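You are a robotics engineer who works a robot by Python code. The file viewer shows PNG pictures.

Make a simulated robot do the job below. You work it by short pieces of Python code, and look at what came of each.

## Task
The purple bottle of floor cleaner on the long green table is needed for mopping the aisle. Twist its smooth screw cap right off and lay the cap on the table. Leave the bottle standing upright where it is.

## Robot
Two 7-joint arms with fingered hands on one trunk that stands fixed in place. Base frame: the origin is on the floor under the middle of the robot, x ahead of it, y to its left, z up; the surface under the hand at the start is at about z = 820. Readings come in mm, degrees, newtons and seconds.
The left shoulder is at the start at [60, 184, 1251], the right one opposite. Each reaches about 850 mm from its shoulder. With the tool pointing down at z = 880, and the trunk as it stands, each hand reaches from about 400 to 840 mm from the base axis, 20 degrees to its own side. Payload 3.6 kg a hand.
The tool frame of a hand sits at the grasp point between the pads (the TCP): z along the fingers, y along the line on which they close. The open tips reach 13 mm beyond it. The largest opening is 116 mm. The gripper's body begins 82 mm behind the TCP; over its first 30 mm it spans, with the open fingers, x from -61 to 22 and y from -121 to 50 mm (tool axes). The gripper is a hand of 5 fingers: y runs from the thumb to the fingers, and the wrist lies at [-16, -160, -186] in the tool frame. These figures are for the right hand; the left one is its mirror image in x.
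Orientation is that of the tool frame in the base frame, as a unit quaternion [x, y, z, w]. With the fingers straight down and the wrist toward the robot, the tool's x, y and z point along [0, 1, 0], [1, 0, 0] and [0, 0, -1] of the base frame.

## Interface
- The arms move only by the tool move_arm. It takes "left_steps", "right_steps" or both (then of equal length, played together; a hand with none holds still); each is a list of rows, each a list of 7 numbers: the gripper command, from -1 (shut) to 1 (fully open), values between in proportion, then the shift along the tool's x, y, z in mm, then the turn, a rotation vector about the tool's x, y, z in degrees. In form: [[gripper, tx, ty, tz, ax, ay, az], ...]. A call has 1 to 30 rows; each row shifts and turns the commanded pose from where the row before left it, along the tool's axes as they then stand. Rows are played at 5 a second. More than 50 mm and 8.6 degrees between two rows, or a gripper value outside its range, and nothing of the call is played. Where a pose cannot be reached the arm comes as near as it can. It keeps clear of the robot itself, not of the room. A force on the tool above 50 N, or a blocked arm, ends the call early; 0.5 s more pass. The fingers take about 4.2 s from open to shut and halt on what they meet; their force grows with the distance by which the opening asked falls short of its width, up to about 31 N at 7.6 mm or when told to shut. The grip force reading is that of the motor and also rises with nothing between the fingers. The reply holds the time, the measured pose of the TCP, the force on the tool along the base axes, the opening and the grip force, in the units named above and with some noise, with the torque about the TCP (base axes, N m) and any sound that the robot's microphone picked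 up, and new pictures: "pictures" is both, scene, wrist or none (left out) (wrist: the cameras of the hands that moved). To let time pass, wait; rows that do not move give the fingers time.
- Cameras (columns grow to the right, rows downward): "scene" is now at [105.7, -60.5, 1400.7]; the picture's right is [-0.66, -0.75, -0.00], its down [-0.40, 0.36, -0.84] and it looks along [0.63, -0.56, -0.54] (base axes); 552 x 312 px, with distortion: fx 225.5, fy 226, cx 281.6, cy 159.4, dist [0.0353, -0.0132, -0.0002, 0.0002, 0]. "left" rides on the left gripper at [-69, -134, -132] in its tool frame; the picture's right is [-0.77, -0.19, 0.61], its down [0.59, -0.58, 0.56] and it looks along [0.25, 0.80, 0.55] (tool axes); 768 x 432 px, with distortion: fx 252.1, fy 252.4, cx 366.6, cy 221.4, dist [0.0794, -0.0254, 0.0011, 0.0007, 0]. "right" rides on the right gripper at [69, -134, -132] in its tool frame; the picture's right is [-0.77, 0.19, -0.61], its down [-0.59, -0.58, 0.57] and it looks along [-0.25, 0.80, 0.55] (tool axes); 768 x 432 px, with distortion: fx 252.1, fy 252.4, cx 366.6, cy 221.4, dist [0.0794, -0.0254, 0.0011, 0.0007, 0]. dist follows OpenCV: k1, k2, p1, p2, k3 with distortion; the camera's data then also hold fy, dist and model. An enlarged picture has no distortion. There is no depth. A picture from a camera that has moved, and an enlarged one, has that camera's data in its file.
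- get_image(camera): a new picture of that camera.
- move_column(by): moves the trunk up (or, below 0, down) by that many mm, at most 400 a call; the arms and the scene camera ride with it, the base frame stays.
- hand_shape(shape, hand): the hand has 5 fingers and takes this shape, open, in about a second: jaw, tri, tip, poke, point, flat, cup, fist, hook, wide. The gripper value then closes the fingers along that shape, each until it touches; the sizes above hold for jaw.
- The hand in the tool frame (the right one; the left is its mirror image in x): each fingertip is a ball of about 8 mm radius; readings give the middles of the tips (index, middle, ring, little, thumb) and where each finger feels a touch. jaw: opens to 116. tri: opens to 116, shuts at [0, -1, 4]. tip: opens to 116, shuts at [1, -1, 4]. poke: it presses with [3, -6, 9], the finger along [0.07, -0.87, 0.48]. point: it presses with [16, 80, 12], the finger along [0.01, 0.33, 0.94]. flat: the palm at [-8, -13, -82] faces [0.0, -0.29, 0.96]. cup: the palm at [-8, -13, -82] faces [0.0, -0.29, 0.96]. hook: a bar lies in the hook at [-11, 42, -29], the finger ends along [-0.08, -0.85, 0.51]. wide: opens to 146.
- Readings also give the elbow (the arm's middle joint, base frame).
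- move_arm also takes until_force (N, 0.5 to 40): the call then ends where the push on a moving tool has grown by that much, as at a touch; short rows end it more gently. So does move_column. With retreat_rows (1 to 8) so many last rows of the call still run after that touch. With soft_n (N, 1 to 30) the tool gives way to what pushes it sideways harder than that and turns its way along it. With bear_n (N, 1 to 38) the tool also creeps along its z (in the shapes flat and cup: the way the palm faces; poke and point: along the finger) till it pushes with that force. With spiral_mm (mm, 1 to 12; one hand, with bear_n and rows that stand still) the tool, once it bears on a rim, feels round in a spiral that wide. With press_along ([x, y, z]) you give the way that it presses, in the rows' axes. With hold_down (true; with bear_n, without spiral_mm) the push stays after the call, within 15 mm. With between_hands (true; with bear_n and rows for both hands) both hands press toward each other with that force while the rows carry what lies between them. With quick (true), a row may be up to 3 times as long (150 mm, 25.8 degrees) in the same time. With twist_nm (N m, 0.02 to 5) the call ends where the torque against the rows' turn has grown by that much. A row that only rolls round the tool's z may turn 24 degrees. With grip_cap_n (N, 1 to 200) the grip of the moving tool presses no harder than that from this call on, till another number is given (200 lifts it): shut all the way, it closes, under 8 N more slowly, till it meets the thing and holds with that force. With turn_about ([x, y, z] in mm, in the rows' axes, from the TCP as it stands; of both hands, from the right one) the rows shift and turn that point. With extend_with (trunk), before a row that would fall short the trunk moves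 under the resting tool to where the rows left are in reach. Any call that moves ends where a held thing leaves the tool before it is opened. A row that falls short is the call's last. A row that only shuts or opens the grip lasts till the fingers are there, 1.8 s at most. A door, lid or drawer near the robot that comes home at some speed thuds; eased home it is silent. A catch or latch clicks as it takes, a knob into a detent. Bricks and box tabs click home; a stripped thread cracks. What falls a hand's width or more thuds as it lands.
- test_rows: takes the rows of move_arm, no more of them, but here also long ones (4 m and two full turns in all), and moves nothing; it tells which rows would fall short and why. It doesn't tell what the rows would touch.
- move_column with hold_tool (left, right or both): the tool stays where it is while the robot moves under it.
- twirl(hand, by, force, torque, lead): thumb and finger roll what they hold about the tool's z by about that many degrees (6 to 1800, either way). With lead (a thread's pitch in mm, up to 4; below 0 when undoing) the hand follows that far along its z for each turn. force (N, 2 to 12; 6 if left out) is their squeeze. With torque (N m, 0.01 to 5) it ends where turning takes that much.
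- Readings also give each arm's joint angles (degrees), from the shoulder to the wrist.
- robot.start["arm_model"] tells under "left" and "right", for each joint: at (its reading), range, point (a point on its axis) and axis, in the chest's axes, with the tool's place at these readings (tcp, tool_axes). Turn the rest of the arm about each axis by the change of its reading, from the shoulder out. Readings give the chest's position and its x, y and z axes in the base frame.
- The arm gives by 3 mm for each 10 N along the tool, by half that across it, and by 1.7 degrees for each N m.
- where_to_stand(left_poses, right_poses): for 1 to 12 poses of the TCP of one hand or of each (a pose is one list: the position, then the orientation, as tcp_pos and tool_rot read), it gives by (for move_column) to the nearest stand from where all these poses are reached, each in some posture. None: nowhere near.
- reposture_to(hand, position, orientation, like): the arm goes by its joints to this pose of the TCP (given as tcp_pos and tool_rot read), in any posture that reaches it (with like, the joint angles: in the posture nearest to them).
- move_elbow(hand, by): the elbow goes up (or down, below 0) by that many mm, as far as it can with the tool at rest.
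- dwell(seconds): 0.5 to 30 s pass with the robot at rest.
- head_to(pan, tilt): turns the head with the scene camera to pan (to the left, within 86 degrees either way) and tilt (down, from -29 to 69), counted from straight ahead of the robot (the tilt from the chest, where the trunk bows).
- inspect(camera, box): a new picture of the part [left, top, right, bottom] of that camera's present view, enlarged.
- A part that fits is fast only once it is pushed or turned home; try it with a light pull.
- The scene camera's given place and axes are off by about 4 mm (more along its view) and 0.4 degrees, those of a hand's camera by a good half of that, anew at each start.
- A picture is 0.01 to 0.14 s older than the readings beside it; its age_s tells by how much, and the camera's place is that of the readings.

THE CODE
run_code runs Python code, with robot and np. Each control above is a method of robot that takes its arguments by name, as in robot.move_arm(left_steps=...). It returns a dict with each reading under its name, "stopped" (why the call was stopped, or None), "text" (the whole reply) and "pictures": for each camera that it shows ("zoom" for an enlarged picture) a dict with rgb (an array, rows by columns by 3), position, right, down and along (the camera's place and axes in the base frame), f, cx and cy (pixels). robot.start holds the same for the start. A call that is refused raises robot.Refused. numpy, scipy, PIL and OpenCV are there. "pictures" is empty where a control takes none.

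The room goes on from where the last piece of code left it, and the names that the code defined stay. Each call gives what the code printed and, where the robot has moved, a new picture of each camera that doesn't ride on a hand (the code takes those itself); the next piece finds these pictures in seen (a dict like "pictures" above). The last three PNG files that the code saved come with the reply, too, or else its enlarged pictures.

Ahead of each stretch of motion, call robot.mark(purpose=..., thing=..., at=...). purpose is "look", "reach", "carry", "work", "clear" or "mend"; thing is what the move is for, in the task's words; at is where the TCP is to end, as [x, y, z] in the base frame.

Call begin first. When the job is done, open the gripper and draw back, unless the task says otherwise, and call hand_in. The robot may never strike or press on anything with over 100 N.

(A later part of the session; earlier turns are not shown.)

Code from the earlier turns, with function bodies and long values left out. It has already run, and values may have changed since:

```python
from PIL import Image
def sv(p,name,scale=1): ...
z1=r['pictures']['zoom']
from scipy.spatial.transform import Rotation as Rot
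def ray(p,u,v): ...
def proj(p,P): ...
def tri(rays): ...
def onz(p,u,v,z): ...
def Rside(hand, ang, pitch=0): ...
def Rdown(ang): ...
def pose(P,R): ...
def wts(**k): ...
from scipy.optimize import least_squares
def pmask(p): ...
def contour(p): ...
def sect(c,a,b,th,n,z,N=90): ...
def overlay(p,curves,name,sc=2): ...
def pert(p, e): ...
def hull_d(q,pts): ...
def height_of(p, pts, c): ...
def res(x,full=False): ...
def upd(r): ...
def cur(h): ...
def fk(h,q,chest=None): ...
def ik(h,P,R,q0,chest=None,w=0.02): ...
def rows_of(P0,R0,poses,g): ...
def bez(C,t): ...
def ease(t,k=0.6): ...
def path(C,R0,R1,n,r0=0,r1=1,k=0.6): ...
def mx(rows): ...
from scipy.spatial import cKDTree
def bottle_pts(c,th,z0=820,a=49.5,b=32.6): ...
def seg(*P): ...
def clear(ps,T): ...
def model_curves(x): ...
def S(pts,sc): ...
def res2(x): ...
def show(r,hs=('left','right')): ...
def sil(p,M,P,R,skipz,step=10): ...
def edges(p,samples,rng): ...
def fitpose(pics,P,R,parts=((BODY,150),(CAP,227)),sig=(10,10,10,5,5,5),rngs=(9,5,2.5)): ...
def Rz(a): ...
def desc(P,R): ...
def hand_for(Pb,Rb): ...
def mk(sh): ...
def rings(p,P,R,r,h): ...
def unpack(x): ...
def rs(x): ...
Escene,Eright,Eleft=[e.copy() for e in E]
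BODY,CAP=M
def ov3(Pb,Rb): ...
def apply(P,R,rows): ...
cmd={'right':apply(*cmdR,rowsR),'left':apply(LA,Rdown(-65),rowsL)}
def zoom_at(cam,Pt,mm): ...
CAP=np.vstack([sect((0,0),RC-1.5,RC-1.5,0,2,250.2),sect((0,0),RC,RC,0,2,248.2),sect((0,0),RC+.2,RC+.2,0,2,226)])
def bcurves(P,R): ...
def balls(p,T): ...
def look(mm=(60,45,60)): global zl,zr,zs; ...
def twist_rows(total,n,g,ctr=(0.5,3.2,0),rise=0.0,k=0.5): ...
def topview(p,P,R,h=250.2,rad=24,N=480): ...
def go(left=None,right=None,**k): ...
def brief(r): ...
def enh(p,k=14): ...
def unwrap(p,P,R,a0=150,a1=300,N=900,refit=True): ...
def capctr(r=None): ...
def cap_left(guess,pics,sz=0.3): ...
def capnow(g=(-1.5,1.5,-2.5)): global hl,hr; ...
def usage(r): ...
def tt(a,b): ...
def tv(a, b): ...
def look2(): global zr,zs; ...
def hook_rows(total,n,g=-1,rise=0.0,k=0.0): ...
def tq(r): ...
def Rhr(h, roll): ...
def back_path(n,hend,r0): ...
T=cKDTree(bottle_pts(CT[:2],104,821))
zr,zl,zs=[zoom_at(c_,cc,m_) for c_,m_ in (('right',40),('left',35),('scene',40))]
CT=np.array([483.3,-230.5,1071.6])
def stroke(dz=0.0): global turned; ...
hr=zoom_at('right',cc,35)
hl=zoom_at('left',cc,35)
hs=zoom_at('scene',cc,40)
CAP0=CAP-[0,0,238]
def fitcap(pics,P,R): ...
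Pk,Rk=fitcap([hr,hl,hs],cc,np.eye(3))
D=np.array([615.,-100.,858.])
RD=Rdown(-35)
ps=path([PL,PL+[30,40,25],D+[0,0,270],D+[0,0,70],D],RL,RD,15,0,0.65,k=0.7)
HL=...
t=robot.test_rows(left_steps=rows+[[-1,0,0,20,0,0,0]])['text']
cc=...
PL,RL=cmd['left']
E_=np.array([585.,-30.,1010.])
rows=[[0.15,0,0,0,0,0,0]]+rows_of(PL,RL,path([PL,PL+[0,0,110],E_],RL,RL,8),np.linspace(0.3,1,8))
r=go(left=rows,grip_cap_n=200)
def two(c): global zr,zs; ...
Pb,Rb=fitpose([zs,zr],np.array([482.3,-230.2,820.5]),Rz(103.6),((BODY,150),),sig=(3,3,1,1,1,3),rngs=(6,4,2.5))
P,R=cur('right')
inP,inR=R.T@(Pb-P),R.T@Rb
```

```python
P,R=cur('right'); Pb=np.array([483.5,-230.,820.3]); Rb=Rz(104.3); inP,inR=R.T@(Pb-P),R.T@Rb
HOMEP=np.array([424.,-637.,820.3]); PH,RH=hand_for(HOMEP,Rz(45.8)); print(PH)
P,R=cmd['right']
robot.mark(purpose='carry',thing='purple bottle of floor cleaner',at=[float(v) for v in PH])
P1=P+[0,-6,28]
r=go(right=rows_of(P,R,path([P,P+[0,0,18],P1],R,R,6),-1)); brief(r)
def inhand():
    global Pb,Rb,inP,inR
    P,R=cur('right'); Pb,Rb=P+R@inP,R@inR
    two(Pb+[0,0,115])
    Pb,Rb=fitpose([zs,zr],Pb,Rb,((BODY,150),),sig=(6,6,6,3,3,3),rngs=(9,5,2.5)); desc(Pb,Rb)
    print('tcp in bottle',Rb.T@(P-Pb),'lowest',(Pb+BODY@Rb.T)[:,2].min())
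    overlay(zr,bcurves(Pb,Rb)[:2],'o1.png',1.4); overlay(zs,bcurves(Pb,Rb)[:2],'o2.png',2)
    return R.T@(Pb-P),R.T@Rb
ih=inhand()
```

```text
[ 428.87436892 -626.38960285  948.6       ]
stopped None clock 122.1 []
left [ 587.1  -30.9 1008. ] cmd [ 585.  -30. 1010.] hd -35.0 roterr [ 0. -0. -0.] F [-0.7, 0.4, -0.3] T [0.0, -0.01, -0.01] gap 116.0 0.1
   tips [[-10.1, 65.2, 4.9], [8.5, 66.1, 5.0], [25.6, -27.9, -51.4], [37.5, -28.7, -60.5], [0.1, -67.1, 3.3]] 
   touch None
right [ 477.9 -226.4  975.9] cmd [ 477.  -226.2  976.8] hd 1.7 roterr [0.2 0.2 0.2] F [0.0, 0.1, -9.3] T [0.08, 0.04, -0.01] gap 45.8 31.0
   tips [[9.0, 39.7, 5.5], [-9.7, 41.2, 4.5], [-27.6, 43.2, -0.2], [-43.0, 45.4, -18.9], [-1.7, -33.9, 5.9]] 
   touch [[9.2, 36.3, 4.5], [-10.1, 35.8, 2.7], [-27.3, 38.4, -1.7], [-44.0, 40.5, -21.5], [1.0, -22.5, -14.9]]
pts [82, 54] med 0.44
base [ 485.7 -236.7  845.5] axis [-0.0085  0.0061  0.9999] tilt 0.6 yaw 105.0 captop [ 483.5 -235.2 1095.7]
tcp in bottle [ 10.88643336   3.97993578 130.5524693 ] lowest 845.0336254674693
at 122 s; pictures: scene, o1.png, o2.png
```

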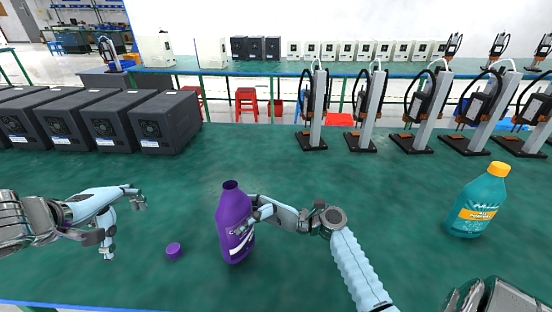

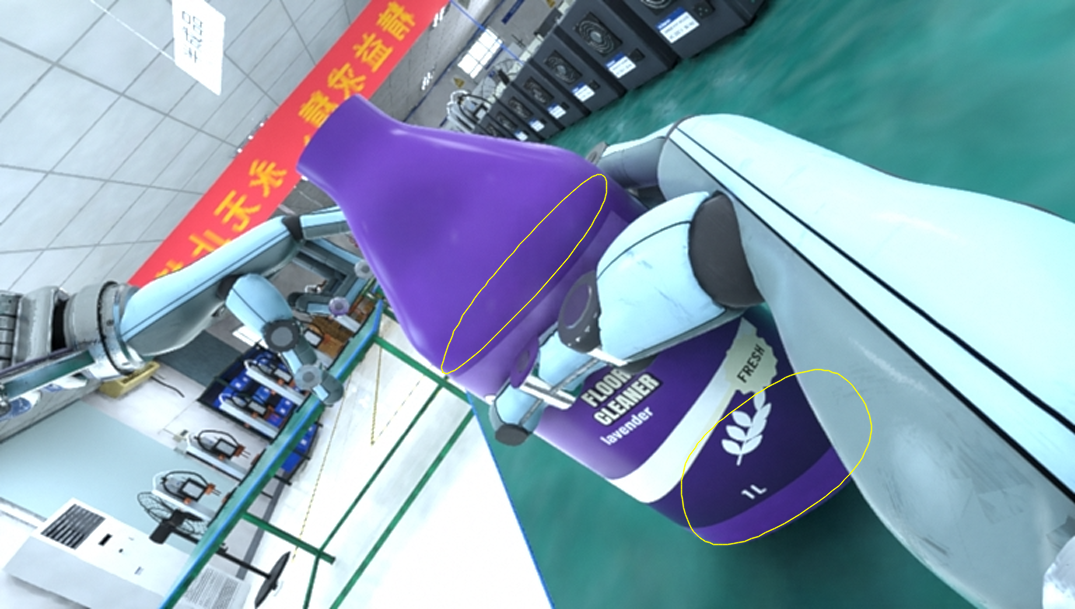

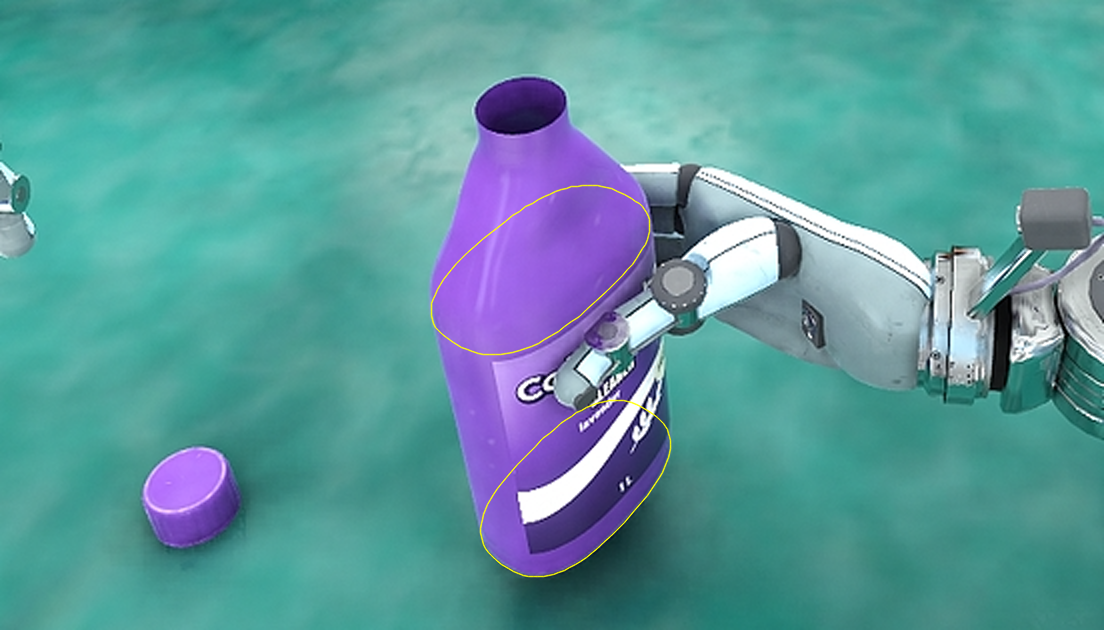

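```python
inP=(inP+ih[0])/2
PH,RH=hand_for(HOMEP,Rz(45.5)); P,R=cmd['right']; PH1=PH+[0,0,18]
ps=path([P,P+[0,-60,18],PH1+[8,50,32],PH1],R,RH,24,k=0.9)
rows=rows_of(P,R,ps,-1); print(mx(rows))
t=robot.test_rows(right_steps=rows)['text']; print(t)
if t.startswith('every'):
    r=go(right=rows); brief(r)
    ih=inhand()
```

```text
(np.float64(31.3), np.float64(2.9))
every row is in reach
right fingertips at the last pose, as now bent (base frame): [[456.0, -656.0, 976.0], [456.0, -658.0, 957.0], [453.0, -663.0, 939.0], [439.0, -674.0, 924.0], [416.0, -594.0, 963.0]]
stopped None clock 127.6 []
left [ 586.5  -32.5 1009.1] cmd [ 585.  -30. 1010.] hd -35.0 roterr [ 0. -0. -0.] F [-0.3, 0.8, 0.6] T [-0.05, -0.02, -0.01] gap 116.0 0.0
   tips [[-10.1, 65.2, 4.9], [8.5, 66.1, 5.0], [25.6, -27.9, -51.4], [37.5, -28.7, -60.5], [0.1, -67.1, 3.3]] 
   touch None
right [ 430.6 -625.4  964.8] cmd [ 428.8 -625.3  967.6] hd -56.9 roterr [ 0.3 -0.1  0.3] F [0.5, -0.9, -9.4] T [0.14, 0.0, -0.01] gap 46.0 30.4
   tips [[9.7, 40.9, 6.1], [-9.7, 41.2, 4.5], [-27.5, 42.9, -0.1], [-42.2, 44.8, -17.5], [-1.2, -33.3, 5.8]] 
   touch [[8.6, 35.8, 5.5], [-10.1, 36.5, 2.1], [-27.9, 36.8, -2.5], [-42.7, 39.9, -22.2], [1.7, -21.6, -14.5]]
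pts [93, 52] med 0.31
base [ 422.7 -638.3  836.2] axis [0.0023 0.0117 0.9999] tilt 0.68 yaw 46.0 captop [ 423.3 -635.4 1086.3]
tcp in bottle [ 13.4775881    2.45080595 128.80440684] lowest 835.6412093105413
at 128 s; pictures: scene, o1.png, o2.png
```

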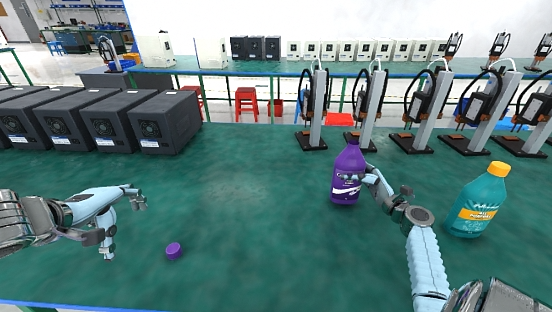

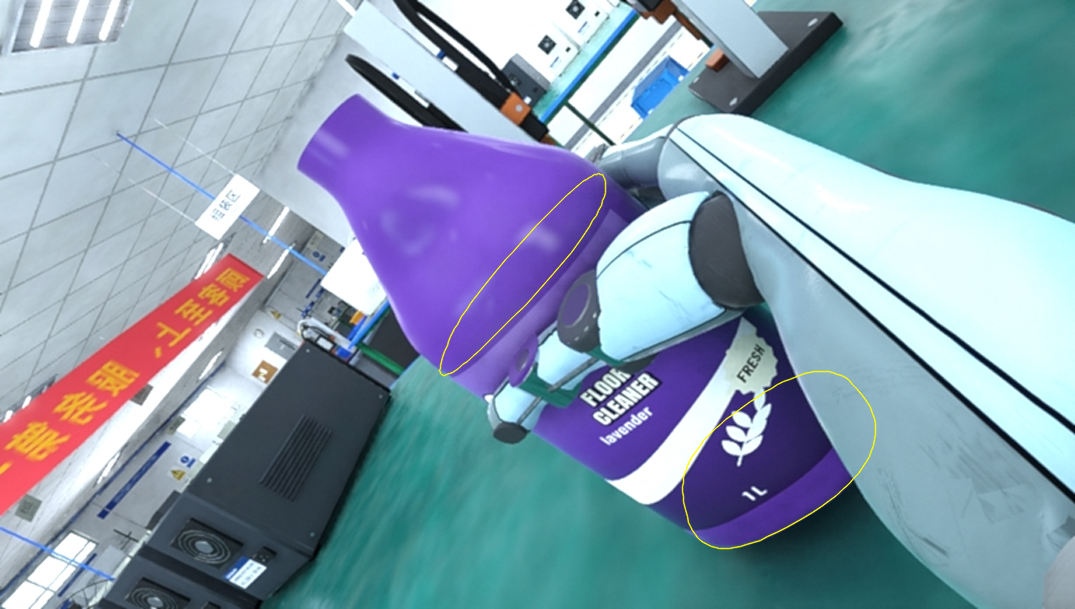

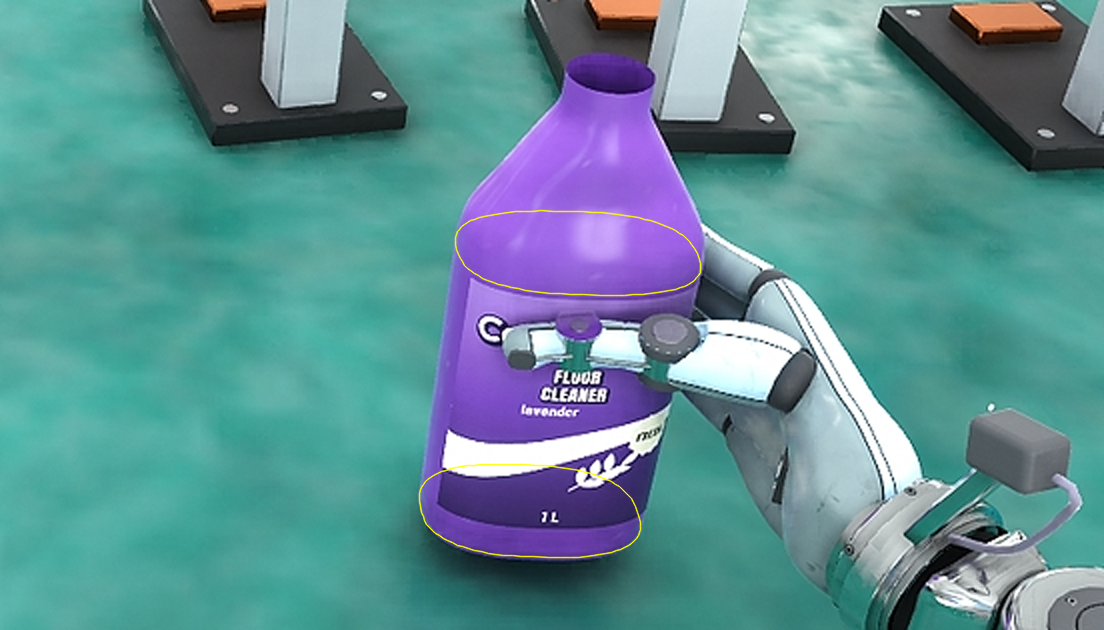

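```python
P,R=cmd['right']
r=go(right=rows_of(P,R,[(P+[0.5,0.5,-z],R) for z in (4,8,12,14,16,18,20,22,24)],-1),until_force=7); brief(r)
if r['right_ft_force'][2]>-6 or r['right_tcp_pos'][2]<950.5:
    P,R=cmd['right']; u=np.array([np.cos(np.radians(42)),np.sin(np.radians(42)),0]); E_=P-105*u+[-15,25,215]
    ps=path([P,P-35*u+[0,0,35],P-75*u+[0,0,150],E_],R,R,11)
    TH=cKDTree(bottle_pts(HOMEP[:2],46,820)); TT=cKDTree(bottle_pts((103,-822),46,820,58,38))
    print(clear(ps,TH),[round(TT.query(p+r_@[-16,-160,-186])[0]) for p,r_ in ps],E_)
    rows=[[0.6,0,0,0,0,0,0],[1,0,0,0,0,0,0]]+rows_of(P,R,ps,1)
    t=robot.test_rows(right_steps=rows)['text']; print(t)
```

```text
stopped stopped in row 9 (right hand): the force on the tool changed by as much as was asked; the commanded pose now lies on the row's line, as far along as the tool got clock 129.9 []
left [ 586.3  -32.1 1009. ] cmd [ 586.3  -32.1 1009. ] hd -35.0 roterr [0. 0. 0.] F [-0.8, 0.0, 0.0] T [0.04, 0.02, 0.0] gap 116.0 0.0
   tips [[-10.1, 65.2, 4.9], [8.5, 66.1, 5.0], [25.6, -27.9, -51.4], [37.5, -28.7, -60.5], [0.1, -67.1, 3.3]] 
   touch None
right [ 429.7 -625.7  948.8] cmd [ 429.7 -625.7  948.8] hd -57.1 roterr [0. 0. 0.] F [1.0, 0.0, -4.4] T [0.01, -0.1, 0.04] gap 45.8 30.9
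   tips [[9.7, 40.9, 6.1], [-9.7, 41.2, 4.5], [-27.5, 42.9, -0.1], [-42.5, 44.8, -16.6], [-1.2, -33.3, 5.8]] 
   touch [[9.0, 36.0, 5.4], [-9.7, 35.7, 3.0], [-28.1, 36.7, -2.0], [-42.5, 39.1, -20.8], [1.7, -21.7, -13.4]]
[15, 19, 19, 22, 29, 44, 57, 68, 80, 91, 99] [182, 176, 167, 158, 151, 152, 159, 168, 171, 176, 181] [ 336.66979332 -670.95871367 1163.8       ]
every row is in reach
right fingertips at the last pose, as now bent (base frame): [[364.0, -702.0, 1173.0], [363.0, -703.0, 1154.0], [360.0, -707.0, 1136.0], [347.0, -719.0, 1121.0], [324.0, -640.0, 1161.0]]
at 130 s; pictures: scene
```

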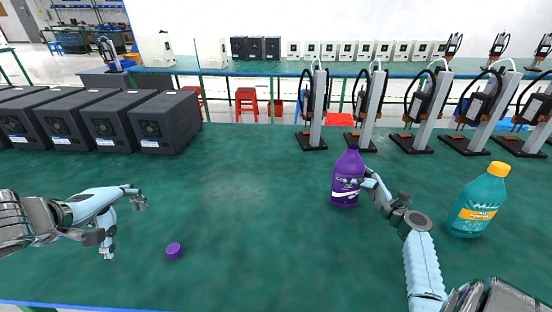

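```python
robot.mark(purpose='clear',thing='purple bottle of floor cleaner',at=[float(v) for v in E_])
r=go(right=rows); show(r,['right'])
zf=robot.inspect(camera='scene',box=[305,130,390,215])['pictures']['zoom']
Image.fromarray(np.hstack([z1['rgb'],zf['rgb']]).astype(np.uint8)).resize((1546,441)).save('cmp.png')
for z in (z1,zf): desc(*fitpose([pert(z,Escene)],HOMEP,Rz(46),((BODY,150),),sig=(10,10,.05,.05,.05,5),rngs=(6,4,2.5)))
sf=robot.get_image(camera='scene')['pictures']['scene']; sv(sf,'s.png',2.5)
sv(robot.inspect(camera='scene',box=[140,150,400,300])['pictures']['zoom'],'t.png',2.2)
```

```text
stopped: None
clock: 136.1
right_tcp_pos: [334.6, -673.3, 1162.7]
right_tool_rot: [0.678, 0.209, 0.679, -0.191]
right_ft_force: [-0.3, -0.4, -0.2]
right_ft_torque: [-0.01, 0.0, -0.03]
right_finger_gap: 115.1
right_gripper_force: 0.0
right_shape: jaw
right_fingertips: [[9.0, 65.7, 4.9], [-10.2, 66.0, 5.1], [-27.6, 66.2, -0.8], [-44.2, 65.6, -20.1], [0.2, -65.6, 4.1]]
right_joint angles: [-17.2, 41.7, 68.0, 92.8, 98.9, -46.2, 40.7]
right_elbow: [-51.6, -417.2, 1020.6]
right joints allow a turn about the tool's z of: [90.0, -60.0]
chest position: [21.8, -1.1, 1222.1]
pts [107] med 0.31
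base [ 419.1 -631.6  824.6] axis [-8.e-04 -1.e-04  1.e+00] tilt 0.04 yaw 45.2 captop [ 418.9 -631.7 1074.8]
pts [107] med 0.27
base [ 421.  -629.   825.8] axis [-2.e-04  0.e+00  1.e+00] tilt 0.01 yaw 44.0 captop [ 421. -629. 1076.]
at 136 s; pictures: scene, cmp.png, s.png, t.png
```

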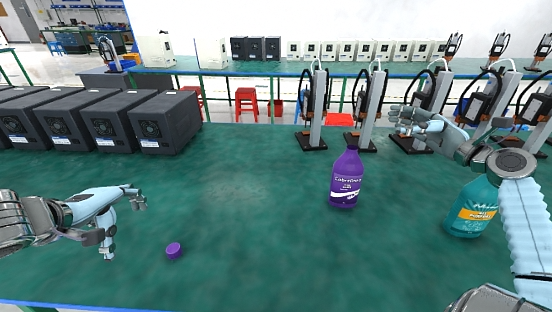

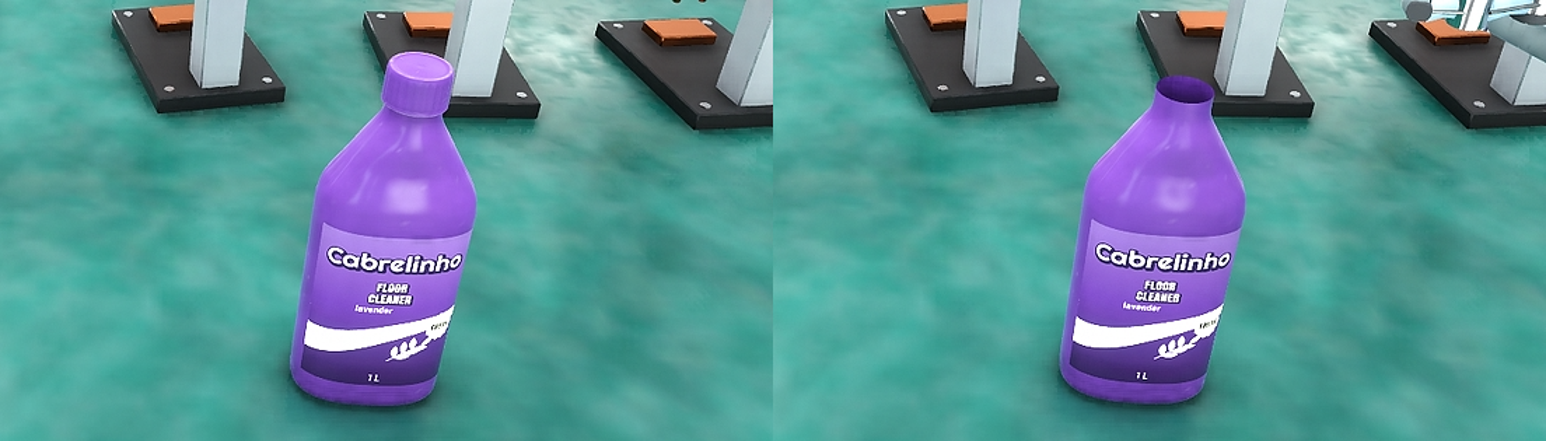

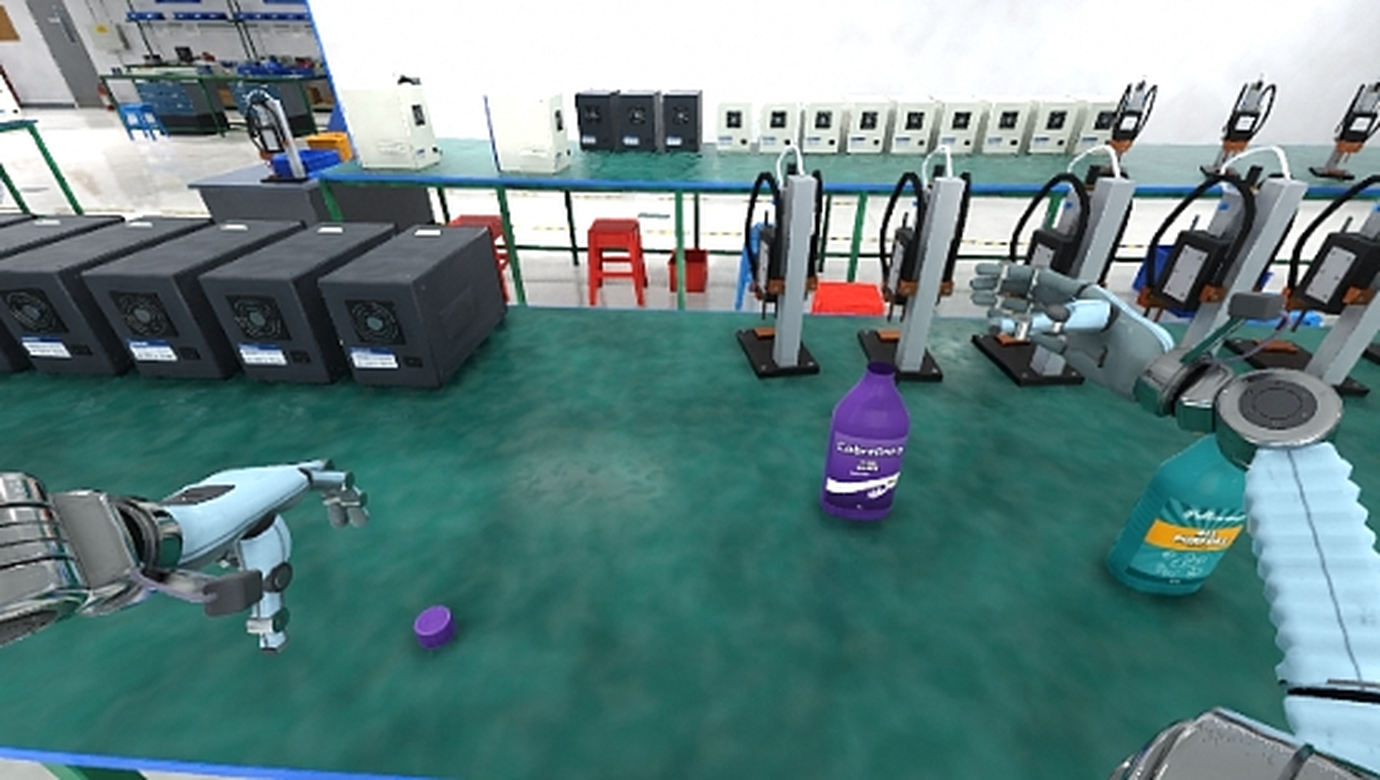

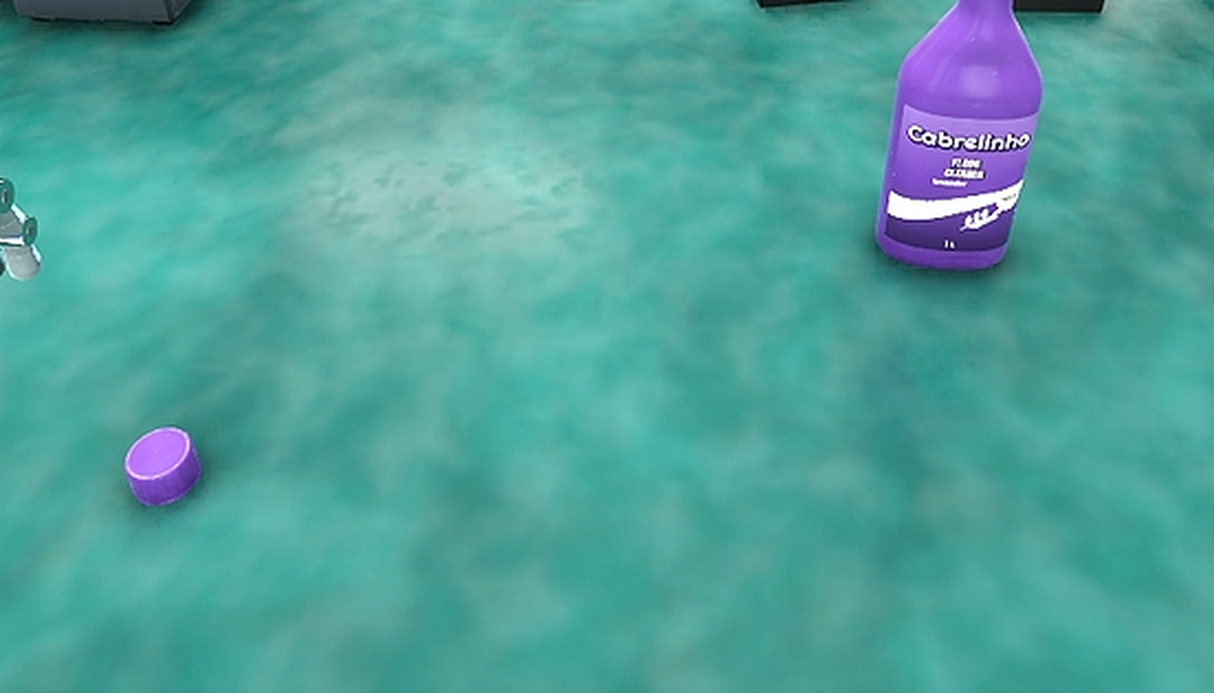

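Request:
hand_in()

```text
Handed in.
```

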